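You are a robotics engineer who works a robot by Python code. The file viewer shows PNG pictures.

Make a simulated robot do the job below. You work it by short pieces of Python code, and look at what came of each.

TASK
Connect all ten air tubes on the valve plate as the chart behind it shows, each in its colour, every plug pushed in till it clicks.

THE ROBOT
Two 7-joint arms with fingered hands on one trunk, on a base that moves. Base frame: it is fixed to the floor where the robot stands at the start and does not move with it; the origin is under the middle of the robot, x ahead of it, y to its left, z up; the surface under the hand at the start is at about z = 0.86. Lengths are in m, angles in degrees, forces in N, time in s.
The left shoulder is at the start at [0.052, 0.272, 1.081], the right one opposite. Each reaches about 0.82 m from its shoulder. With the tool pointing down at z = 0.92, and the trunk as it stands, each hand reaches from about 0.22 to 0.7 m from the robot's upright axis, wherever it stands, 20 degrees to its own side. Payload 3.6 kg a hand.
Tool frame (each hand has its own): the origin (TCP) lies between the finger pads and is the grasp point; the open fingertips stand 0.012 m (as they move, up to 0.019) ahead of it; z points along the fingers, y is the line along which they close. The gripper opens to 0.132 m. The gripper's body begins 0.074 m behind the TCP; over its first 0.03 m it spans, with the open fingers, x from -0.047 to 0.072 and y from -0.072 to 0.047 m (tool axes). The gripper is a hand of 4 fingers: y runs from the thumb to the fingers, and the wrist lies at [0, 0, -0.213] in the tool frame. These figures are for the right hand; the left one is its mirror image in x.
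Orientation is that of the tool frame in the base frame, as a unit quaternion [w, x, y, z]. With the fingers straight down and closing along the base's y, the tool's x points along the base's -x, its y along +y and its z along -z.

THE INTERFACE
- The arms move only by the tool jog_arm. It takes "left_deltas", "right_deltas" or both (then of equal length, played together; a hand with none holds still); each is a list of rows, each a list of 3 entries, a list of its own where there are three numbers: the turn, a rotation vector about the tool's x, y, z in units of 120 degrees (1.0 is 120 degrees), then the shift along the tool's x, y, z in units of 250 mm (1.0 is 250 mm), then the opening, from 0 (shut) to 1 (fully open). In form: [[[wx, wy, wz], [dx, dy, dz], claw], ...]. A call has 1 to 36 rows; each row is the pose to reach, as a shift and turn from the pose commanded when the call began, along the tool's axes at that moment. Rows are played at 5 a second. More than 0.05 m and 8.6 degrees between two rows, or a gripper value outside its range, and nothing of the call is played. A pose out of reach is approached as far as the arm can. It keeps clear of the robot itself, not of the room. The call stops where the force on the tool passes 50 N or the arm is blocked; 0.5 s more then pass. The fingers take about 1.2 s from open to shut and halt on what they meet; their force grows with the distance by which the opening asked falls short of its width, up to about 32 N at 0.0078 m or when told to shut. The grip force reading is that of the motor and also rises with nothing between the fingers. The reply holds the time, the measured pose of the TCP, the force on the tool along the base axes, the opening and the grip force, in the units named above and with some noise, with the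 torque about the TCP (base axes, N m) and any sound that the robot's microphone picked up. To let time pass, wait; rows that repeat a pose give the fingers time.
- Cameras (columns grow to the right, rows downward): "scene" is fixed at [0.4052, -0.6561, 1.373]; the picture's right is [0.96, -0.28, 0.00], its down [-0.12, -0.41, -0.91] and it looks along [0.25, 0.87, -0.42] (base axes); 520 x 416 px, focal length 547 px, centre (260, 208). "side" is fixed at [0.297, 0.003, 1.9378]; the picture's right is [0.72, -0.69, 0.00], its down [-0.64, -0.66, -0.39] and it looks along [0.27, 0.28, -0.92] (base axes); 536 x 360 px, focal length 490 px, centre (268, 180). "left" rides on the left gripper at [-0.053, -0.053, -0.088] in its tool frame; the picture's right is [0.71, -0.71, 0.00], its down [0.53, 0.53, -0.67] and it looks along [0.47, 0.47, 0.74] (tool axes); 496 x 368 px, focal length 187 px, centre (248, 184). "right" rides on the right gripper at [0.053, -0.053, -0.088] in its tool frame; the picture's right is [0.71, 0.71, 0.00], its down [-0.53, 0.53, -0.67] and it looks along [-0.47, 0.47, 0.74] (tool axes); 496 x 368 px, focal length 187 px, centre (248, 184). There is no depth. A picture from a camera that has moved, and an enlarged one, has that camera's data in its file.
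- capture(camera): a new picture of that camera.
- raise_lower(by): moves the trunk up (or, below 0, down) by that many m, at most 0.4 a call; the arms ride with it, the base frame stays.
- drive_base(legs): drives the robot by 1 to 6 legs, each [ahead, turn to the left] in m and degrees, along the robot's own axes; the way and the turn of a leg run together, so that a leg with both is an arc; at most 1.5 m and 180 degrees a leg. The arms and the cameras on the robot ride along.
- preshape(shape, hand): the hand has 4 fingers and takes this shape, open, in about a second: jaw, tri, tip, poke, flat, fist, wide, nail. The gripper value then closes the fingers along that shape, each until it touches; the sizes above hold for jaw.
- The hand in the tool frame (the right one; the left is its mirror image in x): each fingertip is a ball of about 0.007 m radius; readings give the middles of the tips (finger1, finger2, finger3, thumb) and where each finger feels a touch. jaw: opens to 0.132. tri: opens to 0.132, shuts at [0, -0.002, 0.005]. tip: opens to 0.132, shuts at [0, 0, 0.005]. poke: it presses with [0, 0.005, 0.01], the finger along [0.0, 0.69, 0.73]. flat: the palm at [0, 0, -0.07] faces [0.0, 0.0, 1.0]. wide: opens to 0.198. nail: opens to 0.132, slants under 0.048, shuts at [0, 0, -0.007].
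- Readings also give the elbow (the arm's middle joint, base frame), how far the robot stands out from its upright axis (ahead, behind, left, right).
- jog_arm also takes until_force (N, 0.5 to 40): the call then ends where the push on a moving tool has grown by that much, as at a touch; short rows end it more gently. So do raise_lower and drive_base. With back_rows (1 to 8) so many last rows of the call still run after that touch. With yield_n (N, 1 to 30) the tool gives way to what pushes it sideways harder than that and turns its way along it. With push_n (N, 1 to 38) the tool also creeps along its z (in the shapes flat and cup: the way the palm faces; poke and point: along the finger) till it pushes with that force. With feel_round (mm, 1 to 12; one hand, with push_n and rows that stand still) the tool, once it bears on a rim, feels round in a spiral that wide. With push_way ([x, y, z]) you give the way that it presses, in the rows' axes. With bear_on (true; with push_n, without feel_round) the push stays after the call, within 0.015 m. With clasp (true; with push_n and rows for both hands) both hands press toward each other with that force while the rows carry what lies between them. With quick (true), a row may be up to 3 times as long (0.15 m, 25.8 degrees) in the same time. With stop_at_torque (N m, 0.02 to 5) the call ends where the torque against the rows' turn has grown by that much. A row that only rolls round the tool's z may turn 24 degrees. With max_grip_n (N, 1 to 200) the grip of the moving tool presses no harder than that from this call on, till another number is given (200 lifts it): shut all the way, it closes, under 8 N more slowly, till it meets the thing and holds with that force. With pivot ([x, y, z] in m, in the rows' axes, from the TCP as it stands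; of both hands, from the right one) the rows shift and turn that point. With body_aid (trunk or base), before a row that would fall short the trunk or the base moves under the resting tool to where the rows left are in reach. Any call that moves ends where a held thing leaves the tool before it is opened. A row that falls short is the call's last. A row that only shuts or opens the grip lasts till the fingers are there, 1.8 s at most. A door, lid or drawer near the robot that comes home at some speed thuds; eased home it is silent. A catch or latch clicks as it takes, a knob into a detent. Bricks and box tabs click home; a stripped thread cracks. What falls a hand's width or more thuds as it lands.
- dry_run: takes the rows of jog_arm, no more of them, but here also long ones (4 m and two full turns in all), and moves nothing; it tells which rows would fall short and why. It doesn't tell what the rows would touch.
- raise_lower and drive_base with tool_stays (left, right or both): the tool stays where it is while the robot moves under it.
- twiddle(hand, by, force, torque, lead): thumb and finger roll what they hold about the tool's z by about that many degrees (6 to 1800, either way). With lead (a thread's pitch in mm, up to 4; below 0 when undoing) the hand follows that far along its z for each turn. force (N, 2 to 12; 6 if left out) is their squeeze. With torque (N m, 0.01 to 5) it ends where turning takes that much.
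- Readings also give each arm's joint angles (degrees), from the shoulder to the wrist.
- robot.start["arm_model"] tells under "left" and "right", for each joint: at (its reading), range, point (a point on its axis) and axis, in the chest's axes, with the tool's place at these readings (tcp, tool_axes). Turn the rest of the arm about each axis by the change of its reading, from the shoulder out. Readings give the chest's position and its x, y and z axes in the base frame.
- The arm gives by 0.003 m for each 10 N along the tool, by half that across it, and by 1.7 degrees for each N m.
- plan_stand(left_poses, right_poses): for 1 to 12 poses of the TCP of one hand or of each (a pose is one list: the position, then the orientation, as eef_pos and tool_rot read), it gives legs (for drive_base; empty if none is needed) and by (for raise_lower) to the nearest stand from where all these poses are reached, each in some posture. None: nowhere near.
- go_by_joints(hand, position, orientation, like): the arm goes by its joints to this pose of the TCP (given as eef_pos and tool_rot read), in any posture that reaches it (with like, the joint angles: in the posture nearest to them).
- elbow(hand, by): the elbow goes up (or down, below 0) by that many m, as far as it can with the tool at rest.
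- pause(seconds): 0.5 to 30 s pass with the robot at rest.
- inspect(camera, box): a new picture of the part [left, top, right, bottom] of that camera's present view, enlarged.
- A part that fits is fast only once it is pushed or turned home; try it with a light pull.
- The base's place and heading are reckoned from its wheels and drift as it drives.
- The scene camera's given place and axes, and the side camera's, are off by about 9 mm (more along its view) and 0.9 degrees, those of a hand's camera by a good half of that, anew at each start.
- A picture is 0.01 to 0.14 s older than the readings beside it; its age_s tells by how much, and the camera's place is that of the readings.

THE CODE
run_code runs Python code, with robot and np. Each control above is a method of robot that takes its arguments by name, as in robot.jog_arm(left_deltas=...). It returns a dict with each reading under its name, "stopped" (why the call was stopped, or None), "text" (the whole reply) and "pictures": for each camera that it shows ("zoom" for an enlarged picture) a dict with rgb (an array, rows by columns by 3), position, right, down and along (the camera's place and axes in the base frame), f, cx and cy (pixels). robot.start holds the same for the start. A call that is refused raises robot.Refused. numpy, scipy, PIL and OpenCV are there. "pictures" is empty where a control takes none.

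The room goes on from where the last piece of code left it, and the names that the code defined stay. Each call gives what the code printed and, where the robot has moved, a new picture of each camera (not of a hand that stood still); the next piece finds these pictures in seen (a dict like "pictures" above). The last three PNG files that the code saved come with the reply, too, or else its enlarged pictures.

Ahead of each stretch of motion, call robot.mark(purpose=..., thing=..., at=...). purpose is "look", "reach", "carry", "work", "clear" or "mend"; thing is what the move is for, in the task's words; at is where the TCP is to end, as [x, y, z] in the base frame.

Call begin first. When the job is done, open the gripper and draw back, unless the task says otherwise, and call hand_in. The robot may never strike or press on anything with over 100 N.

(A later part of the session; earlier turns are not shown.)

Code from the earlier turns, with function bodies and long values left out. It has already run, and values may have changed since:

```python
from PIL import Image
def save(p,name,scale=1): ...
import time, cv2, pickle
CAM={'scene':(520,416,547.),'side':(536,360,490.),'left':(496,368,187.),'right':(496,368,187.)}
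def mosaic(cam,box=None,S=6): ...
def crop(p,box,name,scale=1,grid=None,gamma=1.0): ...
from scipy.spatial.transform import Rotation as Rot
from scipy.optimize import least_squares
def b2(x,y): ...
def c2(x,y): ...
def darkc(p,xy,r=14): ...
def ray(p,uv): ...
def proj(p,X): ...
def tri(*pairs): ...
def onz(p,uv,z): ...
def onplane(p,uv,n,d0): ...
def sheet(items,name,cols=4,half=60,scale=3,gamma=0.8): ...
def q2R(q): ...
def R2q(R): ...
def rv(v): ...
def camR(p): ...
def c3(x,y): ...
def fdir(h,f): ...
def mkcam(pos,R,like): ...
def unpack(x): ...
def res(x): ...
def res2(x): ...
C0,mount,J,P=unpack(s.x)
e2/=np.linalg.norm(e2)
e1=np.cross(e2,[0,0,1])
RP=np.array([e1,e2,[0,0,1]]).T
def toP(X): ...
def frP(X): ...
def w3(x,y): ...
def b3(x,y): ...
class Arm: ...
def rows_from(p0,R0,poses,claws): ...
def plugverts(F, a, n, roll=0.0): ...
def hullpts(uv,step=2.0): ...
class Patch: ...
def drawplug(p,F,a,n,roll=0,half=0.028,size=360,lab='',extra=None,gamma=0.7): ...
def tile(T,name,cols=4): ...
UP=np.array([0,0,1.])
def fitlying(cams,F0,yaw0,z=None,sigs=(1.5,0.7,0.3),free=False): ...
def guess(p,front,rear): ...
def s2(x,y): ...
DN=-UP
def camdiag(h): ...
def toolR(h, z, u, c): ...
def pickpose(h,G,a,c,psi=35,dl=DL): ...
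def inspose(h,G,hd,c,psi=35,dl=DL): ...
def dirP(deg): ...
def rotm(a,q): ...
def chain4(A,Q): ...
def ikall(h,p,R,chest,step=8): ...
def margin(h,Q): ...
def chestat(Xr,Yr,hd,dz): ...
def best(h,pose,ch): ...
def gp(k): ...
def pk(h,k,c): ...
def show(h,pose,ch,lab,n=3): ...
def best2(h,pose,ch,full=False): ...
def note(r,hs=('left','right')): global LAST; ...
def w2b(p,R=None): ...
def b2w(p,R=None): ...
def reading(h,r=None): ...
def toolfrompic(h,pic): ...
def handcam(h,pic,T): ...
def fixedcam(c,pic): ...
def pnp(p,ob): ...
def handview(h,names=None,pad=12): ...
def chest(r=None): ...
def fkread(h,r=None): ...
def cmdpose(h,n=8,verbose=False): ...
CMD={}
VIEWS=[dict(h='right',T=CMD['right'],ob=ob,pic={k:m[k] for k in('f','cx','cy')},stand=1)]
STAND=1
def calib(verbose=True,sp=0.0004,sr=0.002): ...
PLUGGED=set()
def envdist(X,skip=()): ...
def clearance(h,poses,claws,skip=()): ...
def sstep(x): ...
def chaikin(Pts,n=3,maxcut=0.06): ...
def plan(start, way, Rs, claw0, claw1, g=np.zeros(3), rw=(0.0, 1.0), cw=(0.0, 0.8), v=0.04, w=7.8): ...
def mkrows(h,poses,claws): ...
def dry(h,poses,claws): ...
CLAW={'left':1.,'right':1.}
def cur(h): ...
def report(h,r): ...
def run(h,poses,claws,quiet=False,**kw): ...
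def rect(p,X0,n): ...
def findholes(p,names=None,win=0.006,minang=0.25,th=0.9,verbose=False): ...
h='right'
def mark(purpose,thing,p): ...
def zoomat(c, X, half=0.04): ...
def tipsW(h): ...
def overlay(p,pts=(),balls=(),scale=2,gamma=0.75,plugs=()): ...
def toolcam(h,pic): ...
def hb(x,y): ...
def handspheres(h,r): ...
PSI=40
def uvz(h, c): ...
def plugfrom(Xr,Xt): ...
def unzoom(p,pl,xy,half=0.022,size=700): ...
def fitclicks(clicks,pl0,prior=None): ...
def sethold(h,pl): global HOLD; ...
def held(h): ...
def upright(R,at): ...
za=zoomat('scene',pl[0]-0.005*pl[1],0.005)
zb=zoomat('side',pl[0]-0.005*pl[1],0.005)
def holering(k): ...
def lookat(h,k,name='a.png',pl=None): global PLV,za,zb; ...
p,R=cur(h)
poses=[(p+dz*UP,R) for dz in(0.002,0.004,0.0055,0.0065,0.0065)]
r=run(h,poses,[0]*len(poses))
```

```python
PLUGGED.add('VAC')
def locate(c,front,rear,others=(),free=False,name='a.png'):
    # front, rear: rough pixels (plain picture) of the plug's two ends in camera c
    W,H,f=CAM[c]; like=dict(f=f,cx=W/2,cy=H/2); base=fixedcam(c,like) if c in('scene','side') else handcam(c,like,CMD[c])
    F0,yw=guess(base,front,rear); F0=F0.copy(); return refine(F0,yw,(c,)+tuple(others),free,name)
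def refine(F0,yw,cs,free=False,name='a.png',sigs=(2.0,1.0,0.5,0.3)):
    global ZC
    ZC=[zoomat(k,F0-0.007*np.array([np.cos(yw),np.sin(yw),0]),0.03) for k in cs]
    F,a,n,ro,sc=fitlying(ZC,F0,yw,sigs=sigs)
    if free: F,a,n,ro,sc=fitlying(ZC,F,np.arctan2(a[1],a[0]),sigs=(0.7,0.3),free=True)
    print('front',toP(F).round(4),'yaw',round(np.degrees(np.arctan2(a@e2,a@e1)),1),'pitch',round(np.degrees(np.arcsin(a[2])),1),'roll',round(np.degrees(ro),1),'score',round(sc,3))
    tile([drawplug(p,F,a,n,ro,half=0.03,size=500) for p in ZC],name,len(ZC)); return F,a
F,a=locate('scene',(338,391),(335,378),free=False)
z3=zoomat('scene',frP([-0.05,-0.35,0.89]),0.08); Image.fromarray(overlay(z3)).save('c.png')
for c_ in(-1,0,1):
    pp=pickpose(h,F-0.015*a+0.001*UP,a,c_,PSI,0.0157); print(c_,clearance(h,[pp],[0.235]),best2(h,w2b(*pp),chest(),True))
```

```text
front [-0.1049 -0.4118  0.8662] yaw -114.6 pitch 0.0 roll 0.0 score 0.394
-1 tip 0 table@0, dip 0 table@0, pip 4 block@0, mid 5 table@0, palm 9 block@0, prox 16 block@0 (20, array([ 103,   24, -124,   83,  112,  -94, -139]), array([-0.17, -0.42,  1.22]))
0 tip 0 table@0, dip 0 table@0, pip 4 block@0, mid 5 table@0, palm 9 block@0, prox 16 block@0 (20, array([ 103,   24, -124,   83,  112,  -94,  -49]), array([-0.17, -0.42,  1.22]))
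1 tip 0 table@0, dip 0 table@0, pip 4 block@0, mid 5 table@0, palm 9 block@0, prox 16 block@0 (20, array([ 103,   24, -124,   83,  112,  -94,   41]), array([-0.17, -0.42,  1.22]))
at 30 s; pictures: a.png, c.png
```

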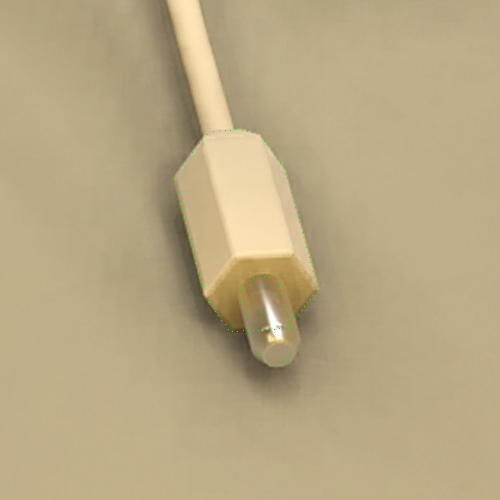

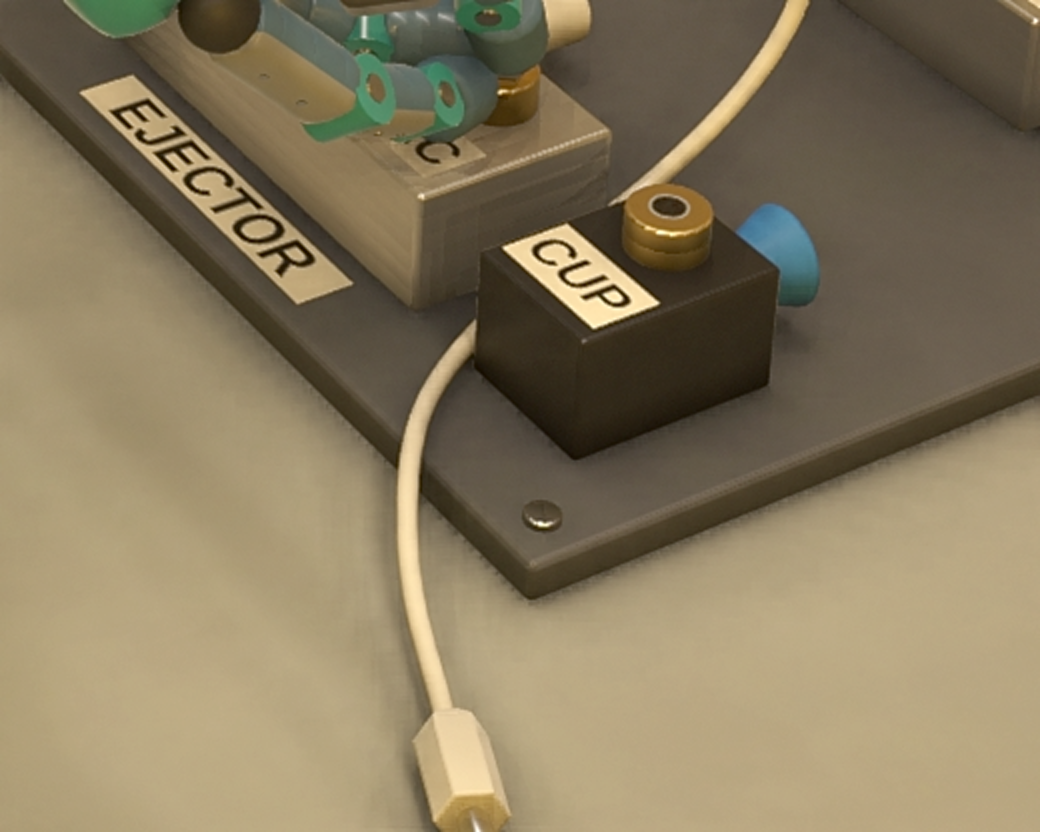

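```python
GRIP=0.0155
def pickat(h,F,a,c,psi=None):
    G=F-GRIP*a; G=np.array([G[0],G[1],0.867]); a=a-a[2]*UP; a=a/np.linalg.norm(a); return pickpose(h,G,a,c,psi or PSI,0.0157)
def release(h,hd,claw=0.2):
    p,R=cur(h); return [(p,R),(p+0.001*UP,R),(p+0.004*UP+0.003*hd,R)],[0.12,claw,claw]
def approach(h,start,claw,F,a,c,via,psi=None,rw=(0.12,0.85),Rvia=[],hov=0.014):
    pp=pickat(h,F,a,c,psi); ah=a-a[2]*UP
    return plan(start,list(via)+[pp[0]+0.05*UP,pp[0]+hov*UP],list(Rvia)+[pp[1]],claw,0.235,rw=rw,cw=(0,0.5))
c_=0
po,cl=release(h,dirP(180)); p=po[-1][0]
poses,claws=approach(h,po[-1],cl[-1],F,a,c_,[p+0.03*dirP(180)+0.03*UP,frP([-0.08,-0.34,0.965])])
print(len(poses),clearance(h,po+poses,cl+claws,skip=('VAC',)),dry(h,po+poses,cl+claws))
mark('clear','white tube plug in EJECTOR VAC',po[-1][0])
```

```text
14 tip 4 block@1, dip 6 block@0, pip 15 block@16, mid 16 block@0, prox 18 block@16 every row is in reach
at 30 s; pictures: scene, side
```

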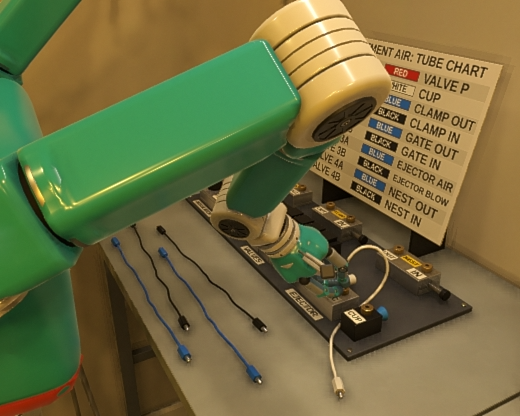

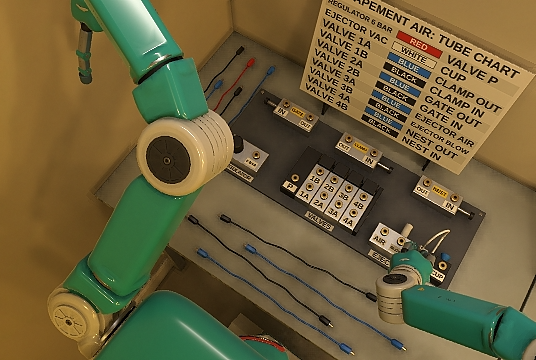

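```python
def letgo(h,hd,thing,claw=0.2,back=0.028,up=0.028):
    p,R=cur(h); po=[(p,R),(p+0.001*UP,R),(p+0.004*UP+0.003*hd,R),(p+0.4*up*UP+0.45*back*hd,R),(p+0.8*up*UP+0.85*back*hd,R),(p+up*UP+back*hd,R)]
    mark('clear',thing,po[-1][0]); return run(h,po,[0.12]+[claw]*5)
r=letgo(h,dirP(180),'white tube plug in EJECTOR VAC')
zs=zoomat('scene',P['VAC']+0.008*UP,0.005); tile([drawplug(zs,P['VAC'],DN,PLV[2],0,half=0.022,size=700,extra=holering('VAC'))],'c.png',1)
F,a=refine(F,np.arctan2(a[1],a[0]),('scene',),sigs=(1.0,0.5,0.3))
poses,claws=approach(h,cur(h),CLAW[h],F,a,c_,[frP([-0.08,-0.34,0.965])],rw=(0.0,0.85))
print(len(poses),clearance(h,poses,claws),dry(h,poses,claws))
mark('reach','white tube, second plug',pickat(h,F,a,c_)[0])
r=run(h,poses,claws)
z=zoomat('right',F,0.04); Image.fromarray(overlay(z,balls=tipsW(h),plugs=[(F,a,UP)])).save('b.png')
```

```text
t 33.1 stop None | F [-0.3  0.3  0.1] w 0.0266 grip 0.1 | q [117.6, 38.1, -118.1, 125.8, 49.6, -64.3, -12.2] elbow [-0.21 -0.47  1.31]
   > right joints allow a turn about the tool's z of: [290.0, -190.0]
   cmd-aim mm [-0.2  0.   0.2] read-cmd [-1.9 -0.2 -0.1]
front [-0.1048 -0.4118  0.8662] yaw -114.5 pitch 0.0 roll 0.0 score 0.391
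13 tip 14 table@12, dip 14 table@12, pip 15 block@12, mid 17 block@12, prox 18 block@12 every row is in reach
t 36.3 stop None | F [ 0.1  1.1 -0.3] w 0.0301 grip 0.2 | q [106.0, 24.5, -125.1, 83.7, 114.1, -94.2, -50.3] elbow [-0.17 -0.42  1.23]
   > right joints allow a turn about the tool's z of: [230.0, -120.0]
   cmd-aim mm [-0.1  0.  -0.2] read-cmd [0.2 0.4 0.3]
at 36 s; pictures: scene, right, side, c.png, a.png, b.png
```

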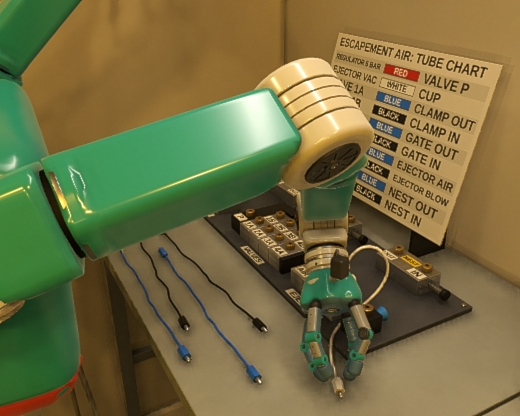

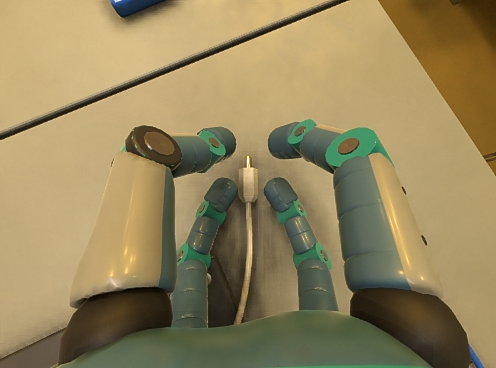

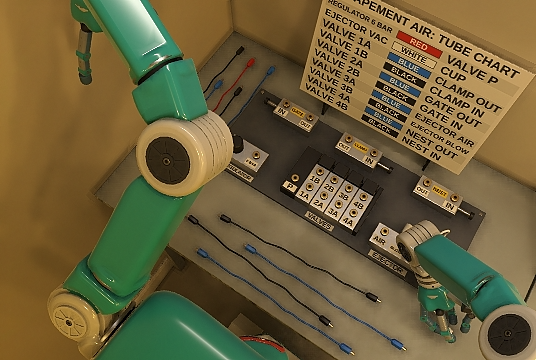

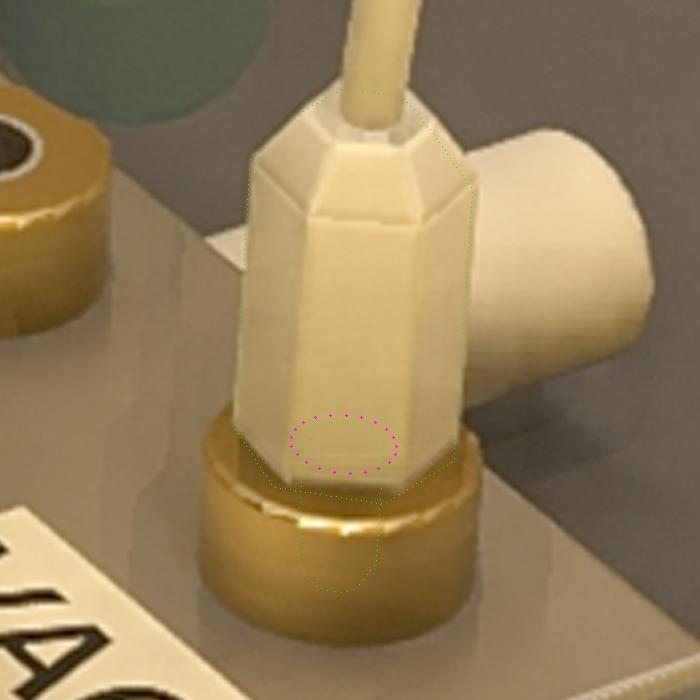

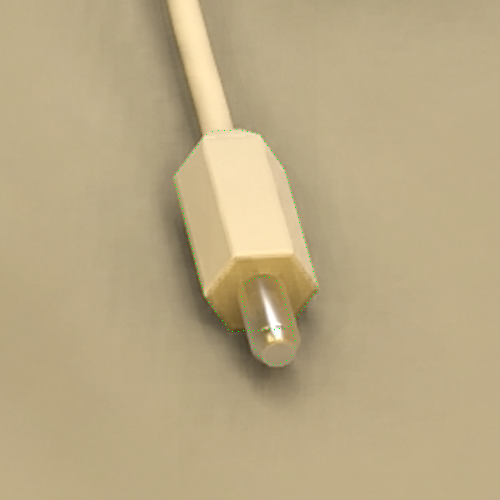

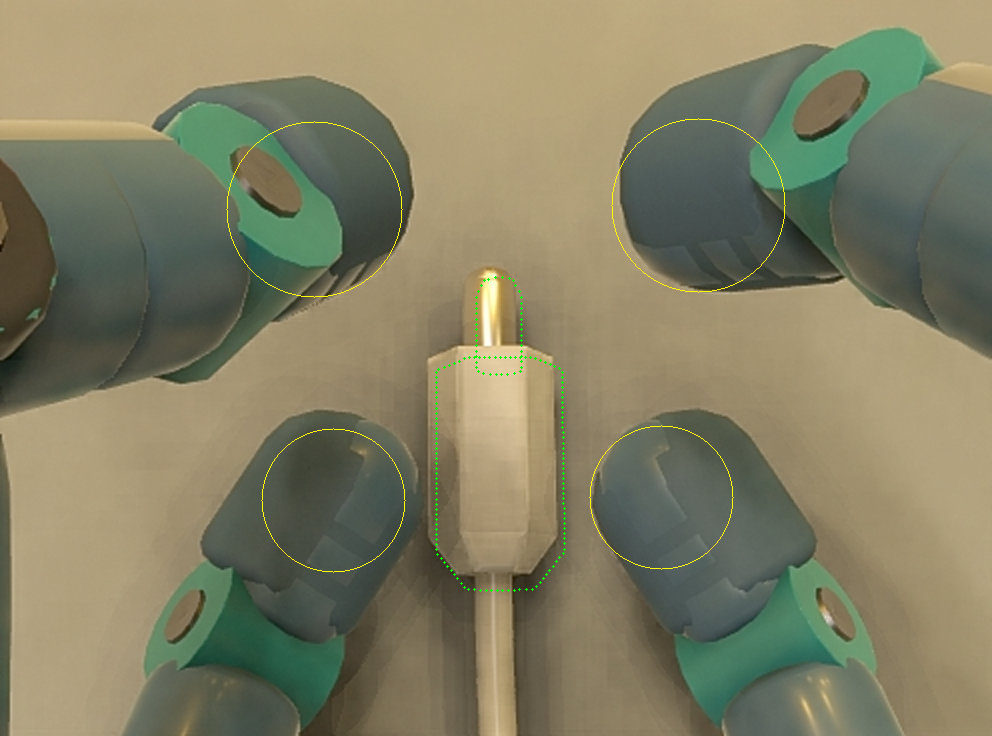

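```python
F,a=refine(F,np.arctan2(a[1],a[0]),('right',),sigs=(1.0,0.5,0.3))
def grasp(h,F,a,c,psi=None,deep=0.003,grip=20):
    p,R=pickat(h,F,a,c,psi); p0,R0=cur(h)
    po=[(p+0.009*UP,R),(p+0.004*UP,R),(p+0.001*UP,R),(p-0.001*UP,R),(p-0.002*UP,R)]; cl=[0.235]*5
    for f,c_ in((0.33,0.18),(0.66,0.12),(1,0.06),(1,0),(1,0)): po.append((p-(0.002+deep*f)*UP,R)); cl.append(c_)
    r=run(h,po,cl,max_grip_n=grip); print('   tips',r[h+'_fingertips']); return r
r=grasp(h,F,a,c_)
z=zoomat('right',F,0.03); Image.fromarray(overlay(z,balls=tipsW(h),plugs=[(F,a,UP)])).save('b.png')
z=zoomat('scene',F,0.02); Image.fromarray(overlay(z,plugs=[(F,a,UP)])).save('c.png')
```

```text
front [-0.1044 -0.4135  0.8662] yaw -113.6 pitch 0.0 roll 0.0 score 0.399
t 48.2 stop None | F [ 0.7 -1.1  4.6] w 0.0218 grip 19.8 | q [103.9, 23.4, -125.4, 82.8, 112.4, -93.2, -50.1] elbow [-0.17 -0.42  1.22]
   > left_mean force: [0.17, 0.27, -0.38]
   > right_mean force: [0.38, -1.13, 4.26]
   > right_touch: [-, [-0.004, 0.0109, 0.0069], [-0.0112, 0.0039, 0.0074], -]
   > right joints allow a turn about the tool's z of: [230.0, -120.0]
   cmd-aim mm [ 0.1 -0.   0.4] read-cmd [1.2 2.1 1.5]
   tips [[0.0018, -0.0003, -0.0029], [0.0001, 0.0143, 0.0021], [-0.0132, -0.0001, 0.0021], [0.0006, -0.0077, -0.0002]]
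at 50 s; pictures: scene, right, side, a.png, b.png, c.png
```

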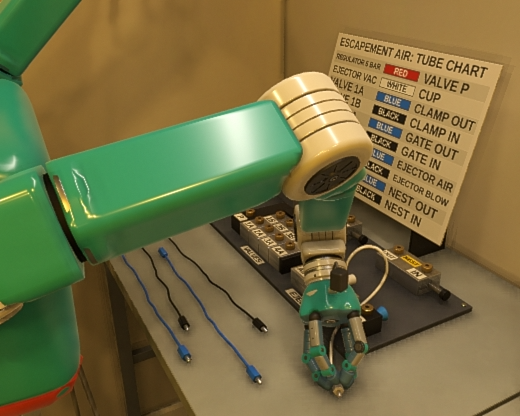

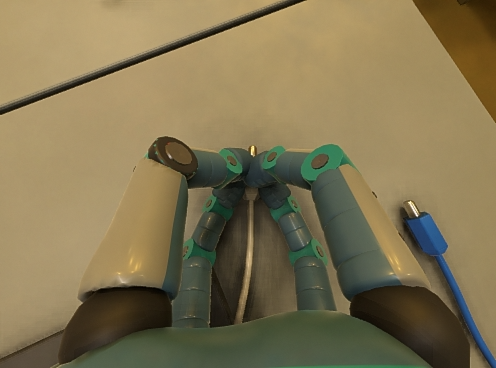

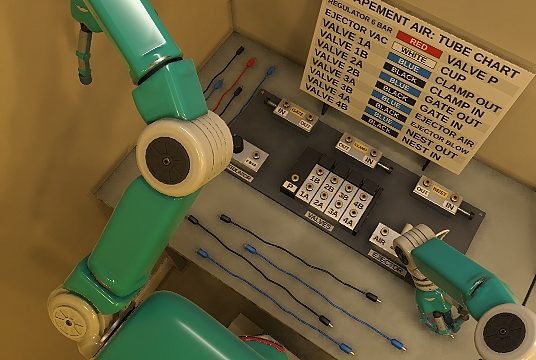

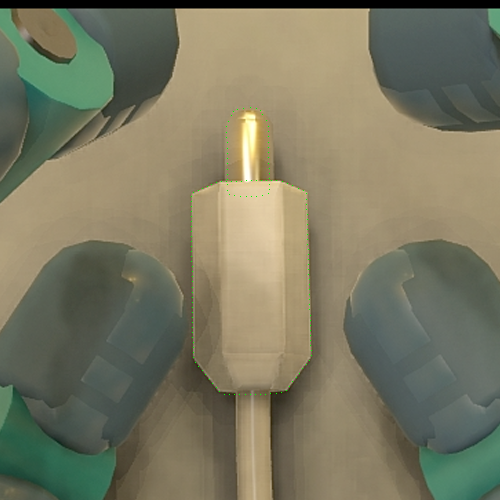

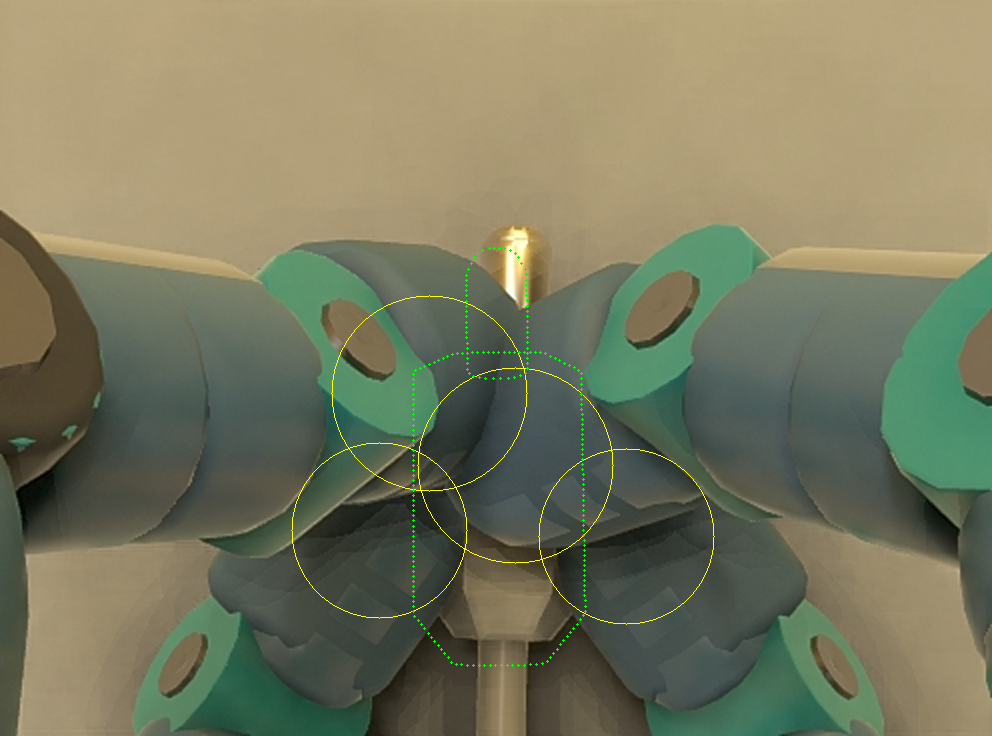

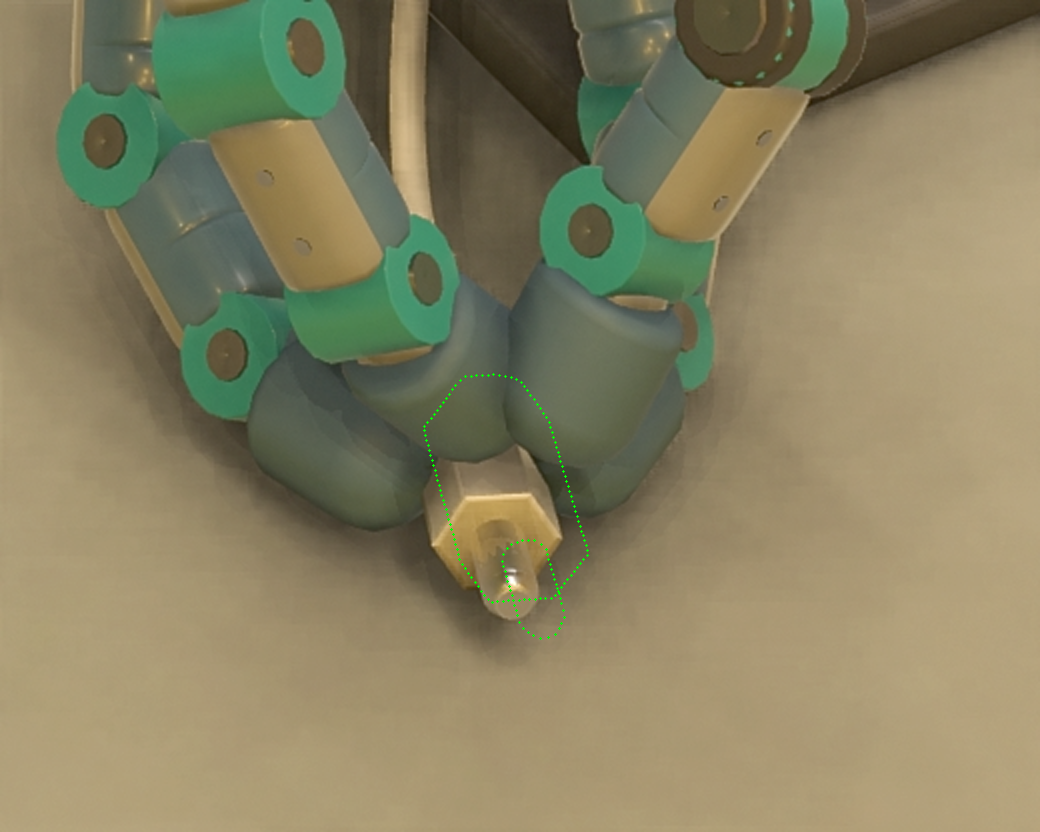

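```python
def nomhold(h,c,psi=None,pin=0.0255):
    global HOLD; u_,v_,z_=uvz(h,c); ps=np.radians(psi or PSI); at=np.sin(ps)*u_+np.cos(ps)*z_; nt=np.cos(ps)*u_-np.sin(ps)*z_
    HOLD=(-0.0097*u_+0.003*z_-0.001*nt+pin*at,at,nt)
def carryplan(h,k,hd,c,via,hov=0.010,psi=None,rw=(0.12,0.85),Rvia=[],lift=0.035,v=0.035):
    R1=upright(inspose(h,P[k],hd,c,psi or PSI)[1],HOLD[1]); p,R=cur(h); t0=p+R@HOLD[0]
    return plan(cur(h),([t0+lift*UP] if lift else [])+list(via)+[P[k]+(hov+0.03)*UP,P[k]+hov*UP],list(Rvia)+[R1],0,0,g=HOLD[0],rw=rw,v=v)
nomhold(h,0)
poses,claws=carryplan(h,'CUP',dirP(180),0,[frP([-0.07,-0.39,0.95])],lift=0.05)
print(len(poses),clearance(h,poses,claws),dry(h,poses,claws))
mark('carry','white tube, second plug to CUP',poses[-1][0])
r=run(h,poses,claws); print(r['right_fingertips'])
def lookat(h,k,name='a.png',pl=None,cams=None):
    global ZZ,PLV
    pl=held(h) if pl is None else pl; PLV=pl; ZZ=[zoomat(c,pl[0]-0.002*pl[1],0.024 if c in('left','right') else 0.005) for c in(cams or('scene','side',h))]
    redraw(k,pl,name)
def redraw(k,pl,name='a.png'):
    global PLV; PLV=pl
    tile([drawplug(z,pl[0]+0.005*pl[1]*0,*pl[1:3],0,half=0.025,size=500,extra=holering(k)) for z in ZZ],name,len(ZZ))
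lookat(h,'CUP')
```

```text
18 pip 15 block@0, dip 15 table@0, tip 17 CUP@17, mid 18 table@0, palm 19 block@0, prox 20 block@0 every row is in reach
t 55.9 stop None | F [-0.4  0.9 -0.2] w 0.0218 grip 19.6 | q [112.1, 50.1, -120.0, 122.0, 46.0, -53.4, 68.7] elbow [-0.22 -0.54  1.29]
   > right_touch: [-, [-0.0034, 0.0115, 0.0062], [-0.0111, 0.0042, 0.0079], -]
   > right joints allow a turn about the tool's z of: [210.0, -270.0]
   cmd-aim mm [-0.1 -0.1 -0. ] read-cmd [ 0.7  0.2 -1. ]
[[0.0018, -0.0003, -0.0029], [0.0001, 0.0143, 0.0021], [-0.0132, -0.0001, 0.0021], [0.0006, -0.0077, -0.0002]]
at 57 s; pictures: scene, right, side, a.png
```

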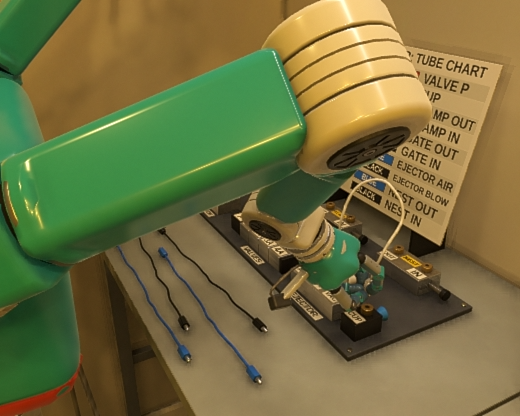

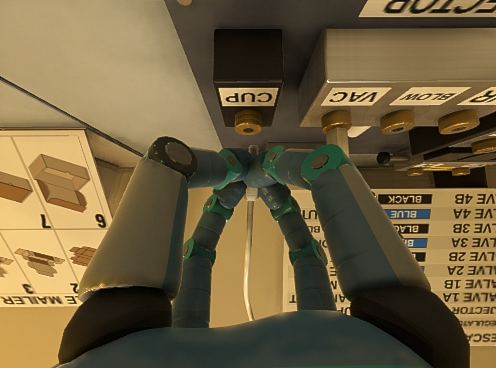

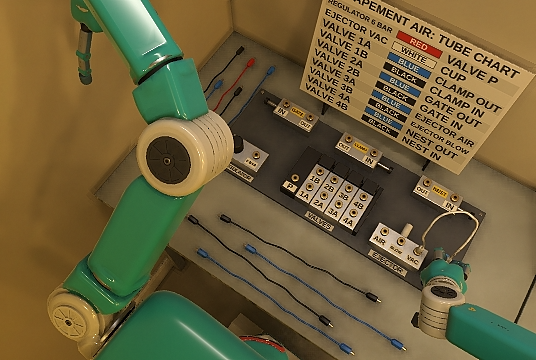

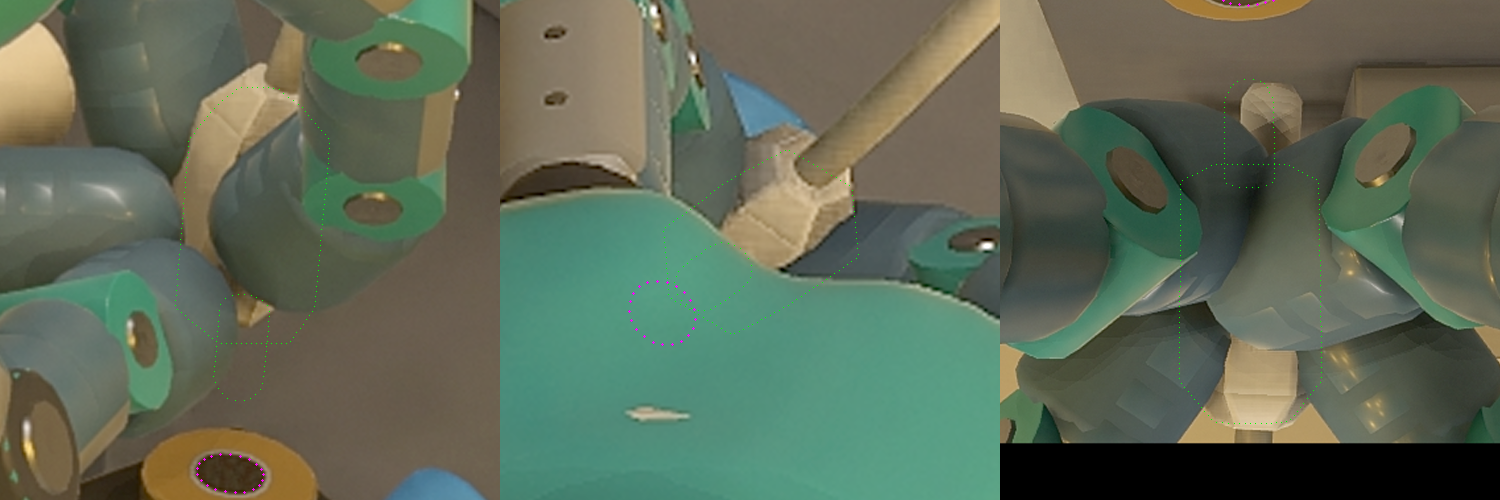

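```python
def clicks(L,size=500,half=0.025):
    return [(ZZ[int(xy[0]//size)],k,unzoom(ZZ[int(xy[0]//size)],PLV,xy,half,size)) for k,xy in L]
def addview(h,names=None):
    m=handview(h,names); c=handcam(h,m,CMD[h]); ob=findholes(c,minang=0.15,th=0.82,win=0.003)
    print({k:(ob[k]-proj(c,P[k])).round(1).tolist() for k in ob})
    if ob: VIEWS.append(dict(h=h,T=CMD[h],ob=ob,pic={k:m[k] for k in('f','cx','cy')},stand=STAND)); calib()
    return m,ob
cl=clicks([('rearc',(283,82)),('sh',(201,103)),('sh',(218,127)),('sh',(246,149)),('front',(247,328)),('rearc',(810,175)),('sh',(818,215)),('sh',(852,213)),('sh',(851,168)),('tip',(1271,91)),('rearc',(1253,430))])
pl2=fitclicks(cl,PLV); print(toP(pl2[0]+0.01*pl2[1])-toP(P['CUP']),(pl2[1]@RP).round(3)); redraw('CUP',pl2)
m,ob=addview(h,['CUP','BLOW','AIR','NIN'])
```

```text
res [ 0.4  0.2  1.1  1.5 -0.6 -0.9  0.8  0.4 -1.5 -0.5  0.3 -1.1 -1.7  3.
  0.8  0.3  0.4 -2.  -0.6  1.1  1.1 -0.2] tip sd mm [0.5 0.3 0.2]
[0.0029331  0.00173099 0.00991947] [-0.034  0.011 -0.999]
{'AIR': [-27.6, -2.4], 'BLOW': [-22.9, -1.6], 'CUP': [-9.1, 0.4]}
mount [ 0.   0.   0.   0.   0.   0.  -0.   0.4 -0.6 -0.3 -0.8 -0.6] stand [-4.   1.4  0.8  0.1 -0.8  3.5] max res 2.0
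last views [[0.0, -0.1, 0.2, -1.0, -0.5, 0.1], [-0.3, 0.2, 0.3, 1.5, 0.4, 0.6]]
at 61 s; pictures: a.png
```

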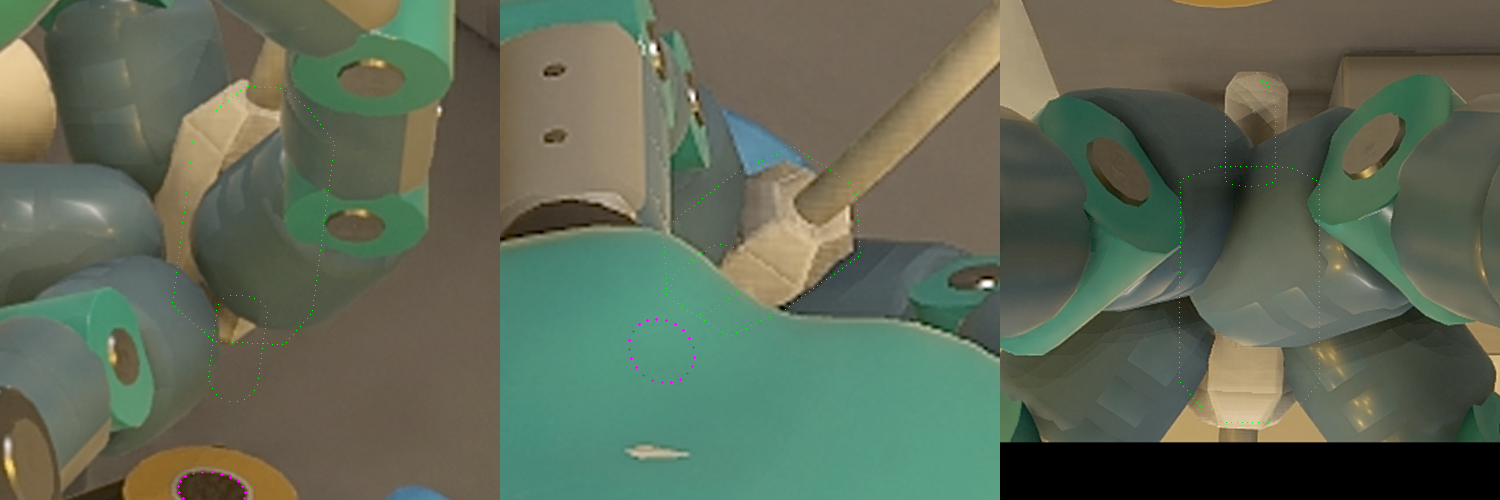

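```python
def fitclicks(clk,pl0,prior=None,tilts=(-0.15,0,0.15,0.3)):
    F0,a0,n0=pl0[:3]; v0=np.cross(n0,a0); G0=F0-0.015*a0
    def pose(x): Rr=rv(x[3:6]); return G0+x[:3]+0.015*Rr@a0,Rr@a0,Rr@n0
    def f(x):
        F,a,n=pose(x); b,pin=plugverts(F,a,n); r=[]
        for p,kind,uv in clk:
            X={'front':b[:6],'sh':b[6:12],'rear':b[12:],'tip':[F+0.0092*a],'rearc':[F-0.0245*a],'frontc':[F]}[kind]
            d=proj(p,np.array(X))-uv; d=d[np.linalg.norm(d,axis=1).argmin()]; r+=list(d*((F-p['position'])@p['along'])/p['f']/0.0003)
        if prior is not None: r+=list(np.cross(a,prior[0])/prior[1])
        return np.array(r)
    best=min((least_squares(f,np.r_[np.zeros(3),Rot.from_matrix(rv(-v0*t)@rv(a0*ro)).as_rotvec()],x_scale=[.001]*3+[.05]*3,loss='soft_l1',f_scale=2) for ro in np.arange(-0.5,0.54,0.26) for t in tilts),key=lambda s:s.cost)
    J=best.jac; Cv=np.linalg.pinv(J.T@J); F,a,n=pose(best.x)
    Jt=np.c_[np.eye(3),-np.array([[0,-a[2],a[1]],[a[2],0,-a[0]],[-a[1],a[0],0]])*0.025]
    print('res',(best.fun*0.3).round(1),'tip sd mm',(np.sqrt(np.diag(RP.T@Jt@Cv@Jt.T@RP))*1000).round(1))
    return F,a,n
ZZ[2]=handcam(h,ZZ[2],CMD[h]); cl=[(ZZ[2] if i>8 else p,k,uv) for i,(p,k,uv) in enumerate(cl)]
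c=handcam(h,m,CMD[h]); print({k:(ob[k]-proj(c,P[k])).round(1).tolist() for k in ob})
pl2=fitclicks(cl,held(h)); print(toP(pl2[0]+0.01*pl2[1])-toP(P['CUP']),(pl2[1]@RP).round(3)); redraw('CUP',pl2)
```

```text
{'AIR': [-7.9, -3.6], 'BLOW': [-6.6, -3.0], 'CUP': [-2.7, -1.6]}
res [-0.  -0.2  0.  -0.1  2.1  1.1 -0.7 -1.1  0.2  0.2  0.1 -0.9  3.2  1.5
 -0.2  1.7 -0.5 -0.2  0.1  0.   0.6 -0.1] tip sd mm [0.8 0.4 0.3]
[-0.00449559  0.002966    0.0113587 ] [-0.236  0.043 -0.971]
at 61 s; pictures: a.png
```

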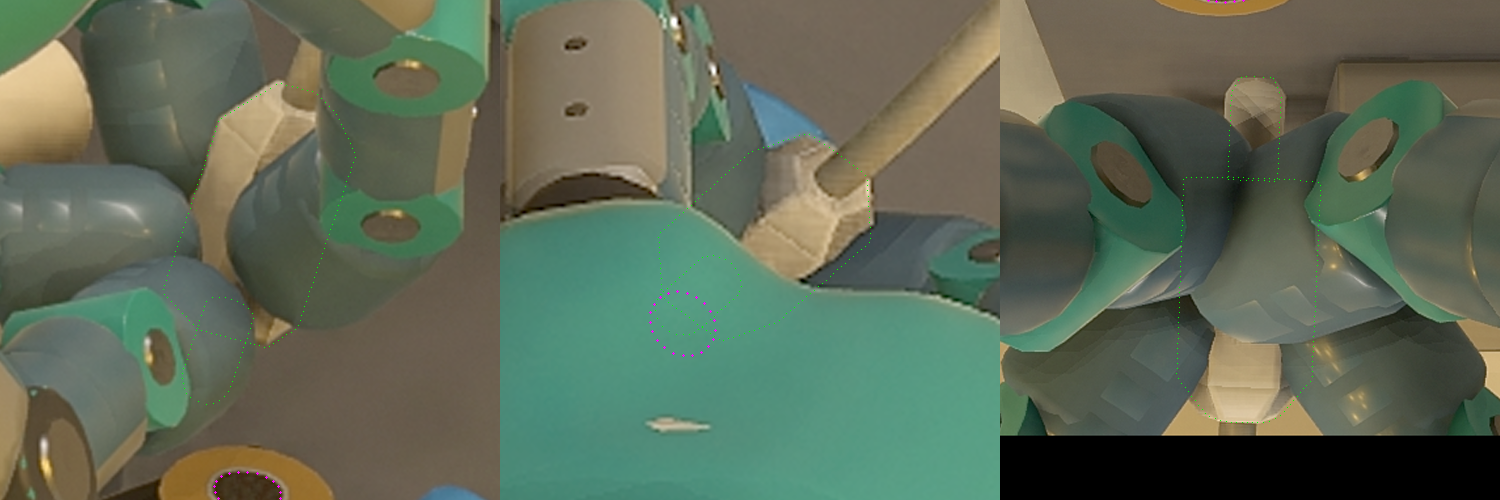

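```python
def wire(p,pl,half=0.018,size=700,gamma=0.75,extra=None,edges=True):
    F,a,n=pl[:3]; c=proj(p,F-0.007*a); r=half*p['f']/((F-p['position'])@p['along']); s=size/(2*r)
    Mx=np.array([[s,0,size/2-s*c[0]+0.5*s-0.5],[0,s,size/2-s*c[1]+0.5*s-0.5]])
    im=cv2.warpAffine(p['rgb'],Mx,(size,size),flags=cv2.INTER_CUBIC); im=(255*(im/255.)**gamma).astype(np.uint8)
    f=lambda X:((proj(p,X)-c)*s+size/2-0.5); b,pin=plugverts(F,a,n); cen=F-0.011*a
    faces=[list(range(6)),list(range(12,18))]+[[i+o,(i+1)%6+o,(i+1)%6+6+o,i+6+o] for i in range(6) for o in(0,6)]
    for fc in faces:
        V=b[fc]; nn=np.cross(V[1]-V[0],V[2]-V[0]); nn*=np.sign(nn@(V.mean(0)-cen))
        if nn@(p['position']-V[0])>0 and edges:
            U=f(V)
            for i in range(len(U)):
                A,B=U[i],U[(i+1)%len(U)]
                for t in np.linspace(0,1,max(2,int(np.linalg.norm(B-A)/9))): q=A+t*(B-A); cv2.circle(im,(int(round(q[0])),int(round(q[1]))),1,(0,220,0),-1)
    for q in hullpts(f(pin),8)[0]: cv2.circle(im,(int(round(q[0])),int(round(q[1]))),1,(0,220,0),-1)
    if extra is not None:
        for q in f(np.array(extra)): cv2.circle(im,(int(round(q[0])),int(round(q[1]))),1,(255,0,255),-1)
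    return im
HALF,SIZE=0.022,600
def redraw(k,pl,name='a.png'):
    global PLV; PLV=pl; tile([wire(z,pl,HALF,SIZE,extra=holering(k)) for z in ZZ],name,len(ZZ))
def clicks(L): return [(ZZ[int(xy[0]//SIZE)],k,unzoom(ZZ[int(xy[0]//SIZE)],PLV,xy,HALF,SIZE)) for k,xy in L]
redraw('CUP',pl2)
```

```text
at 61 s; pictures: a.png
```

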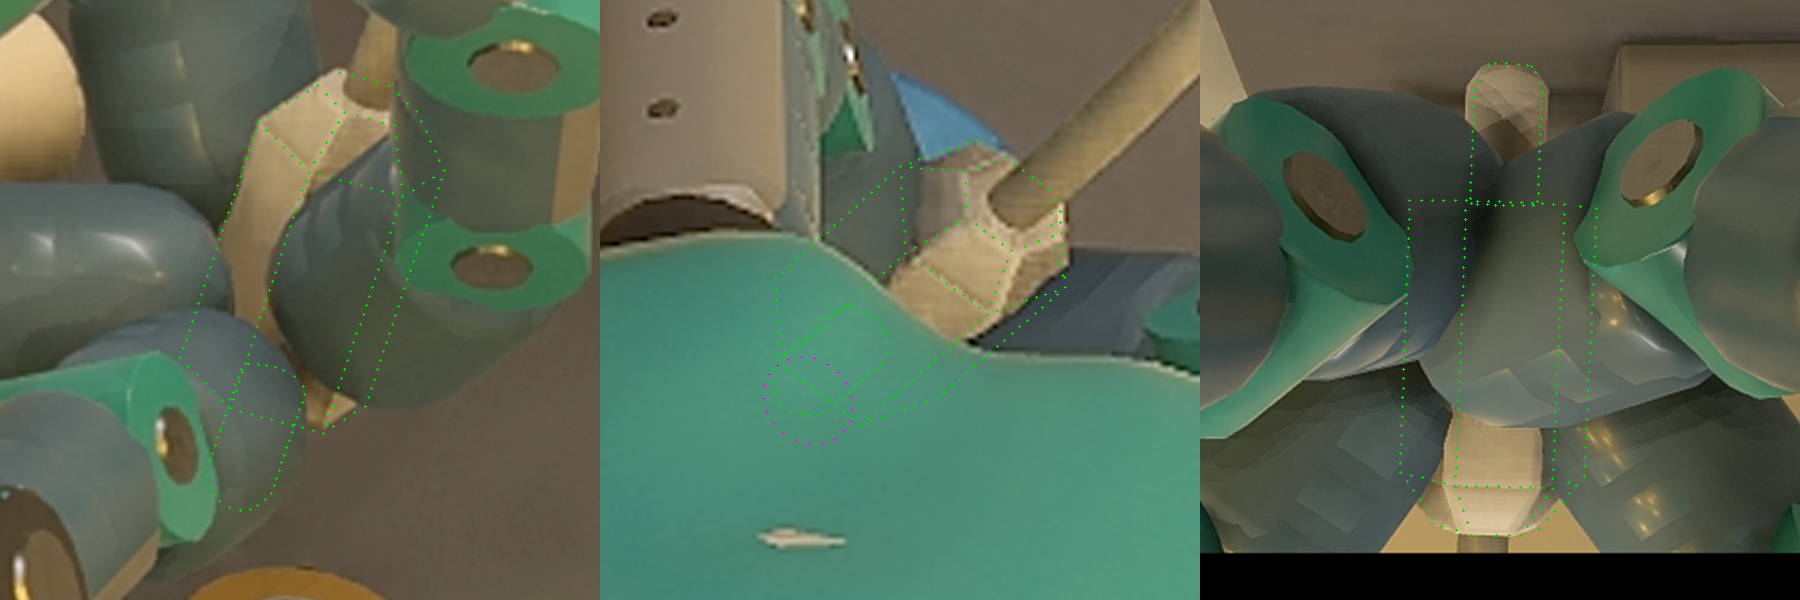

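```python
def pinchpoint(h,c):
    u_,v_,z_=uvz(h,c); T=np.array(LAST[h+'_fingertips']); L=T[np.argsort(T@u_)[:2]]; m_=L.mean(0)
    return HOLD[0]+HOLD[1]*((m_-HOLD[0])@HOLD[1]),m_
def insplan(h,k,c,maxtilt=44,shift=np.zeros(3)):
    # turn the hand to right the plug as far as allowed; the hole rights the rest about the pinch
    p,R=cur(h); gp_,_=pinchpoint(h,c); Lp=np.linalg.norm(HOLD[0]-gp_); R1=upright(R,HOLD[1]); u_,v_,z_=uvz(h,c)
    tilt=np.degrees(np.arccos(R1[:,2]@DN)); ex=max(0,tilt-maxtilt)
    ax=np.cross(R1[:,2],DN); R1=rv(ax/np.linalg.norm(ax)*np.radians(ex))@R1; a1=R1@HOLD[1]; T=P[k]+shift
    po,_=plan(cur(h),[T-0.005*a1,T-0.001*a1],R1,0,0,g=HOLD[0],rw=(0,0.7),v=0.005,w=4)
    for d,f in((0.0005,1),(0.002,0.9),(0.003,0.55),(0.004,0.25),(0.005,0)):
        aa=f*a1+(1-f)*DN; aa/=np.linalg.norm(aa); po.append((T+d*DN-Lp*aa-R1@gp_,R1))
    print('lever',Lp.round(4),'hand tilt',tilt.round(1),'left to the hole',round(ex,1))
    return po
sethold(h,pl2); print(HOLD,pinchpoint(h,0))
po=insplan(h,'CUP',0); print(len(po),clearance(h,po,[0]*len(po)))
mark('work','white tube plug into CUP',po[-1][0]-0.005*UP)
r=run(h,po,[0]*len(po),until_force=6); print(r['right_fingertips'])
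lookat(h,'CUP',pl=(P['CUP']+0.005*UP,DN,held(h)[2]-UP*held(h)[2][2]))
```

```text
(array([ 0.00687732, -0.00381195,  0.01946973]), array([ 0.59858695, -0.54048235,  0.59124656]), array([ 0.48652893, -0.3410578 , -0.80434394])) (array([-0.00761143,  0.00927038,  0.00515864]), array([-0.00655,  0.0071 ,  0.0021 ]))
lever 0.0242 hand tilt 53.8 left to the hole 9.8
10 tip 2 CUP@8, dip 7 block@9, mid 14 block@9
t 63.9 stop None | F [ 2.9 -1.2  2.4] w 0.0216 grip 19.8 | q [108.8, 47.5, -120.9, 122.5, 37.3, -58.7, 74.0] elbow [-0.21 -0.53  1.28]
   > right_touch: [-, [-0.0036, 0.0118, 0.007], [-0.0109, 0.0044, 0.0073], -]
   > right joints allow a turn about the tool's z of: [210.0, -270.0]
   cmd-aim mm [ 0.2  0.  -0.1] read-cmd [2.  0.2 2.6]
[[0.0018, -0.0003, -0.0029], [0.0001, 0.0143, 0.0021], [-0.0132, -0.0001, 0.0021], [0.0006, -0.0077, -0.0002]]
at 65 s; pictures: scene, right, side, a.png
```

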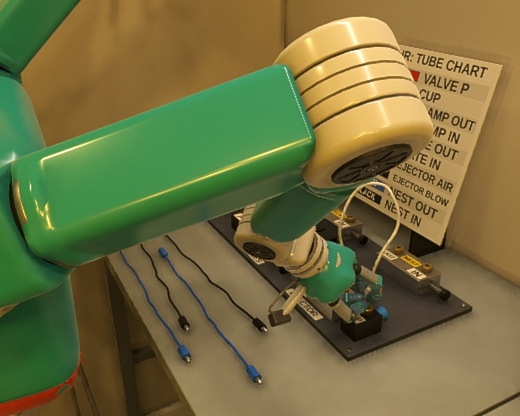

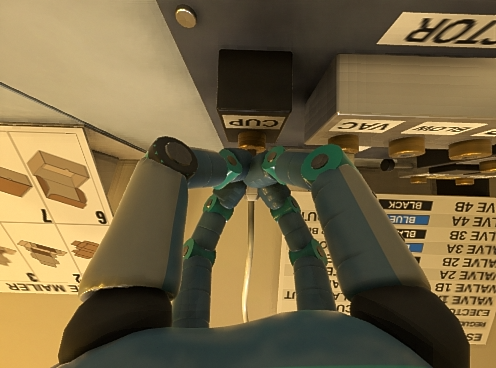

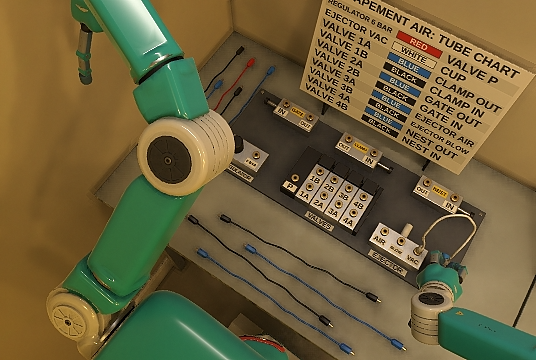

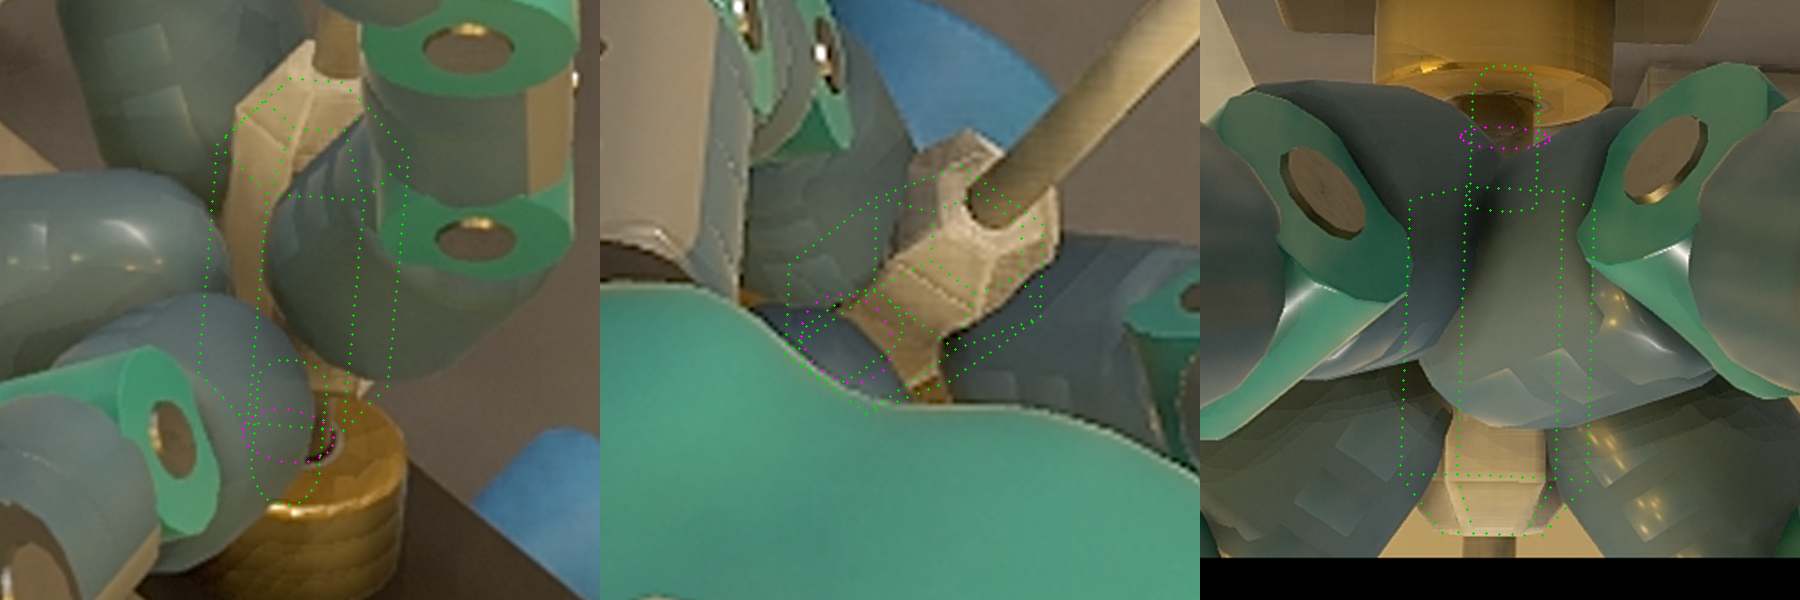

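```python
def press(h,depth=0.010,lim=20):
    p,R=cur(h); po=[(p-dz*UP,R) for dz in np.arange(0.0015,depth+0.0001,0.0015)]; po.append(po[-1])
    r=run(h,po,[0]*len(po),until_force=lim); return r
r=press(h,0.0105); print(r['right_fingertips'])
lookat(h,'CUP',pl=(P['CUP'],DN,PLV[2]))
```

```text
t 69.2 stop None | F [ 1.5 -0.8 12.9] w 0.0218 grip 20.1 | q [107.4, 47.2, -120.7, 122.4, 35.5, -59.4, 74.8] elbow [-0.21 -0.53  1.27]
   > right_touch: [-, [-0.004, 0.012, 0.006], [-0.0116, 0.0025, 0.006], -]
   > right joints allow a turn about the tool's z of: [210.0, -280.0]
   cmd-aim mm [-0.2  0.   0. ] read-cmd [0.5 0.2 6.4]
[[0.0018, -0.0003, -0.0029], [0.0001, 0.0143, 0.0021], [-0.0115, 0.0001, 0.0023], [0.0006, -0.0077, -0.0002]]
at 71 s; pictures: scene, right, side, a.png
```

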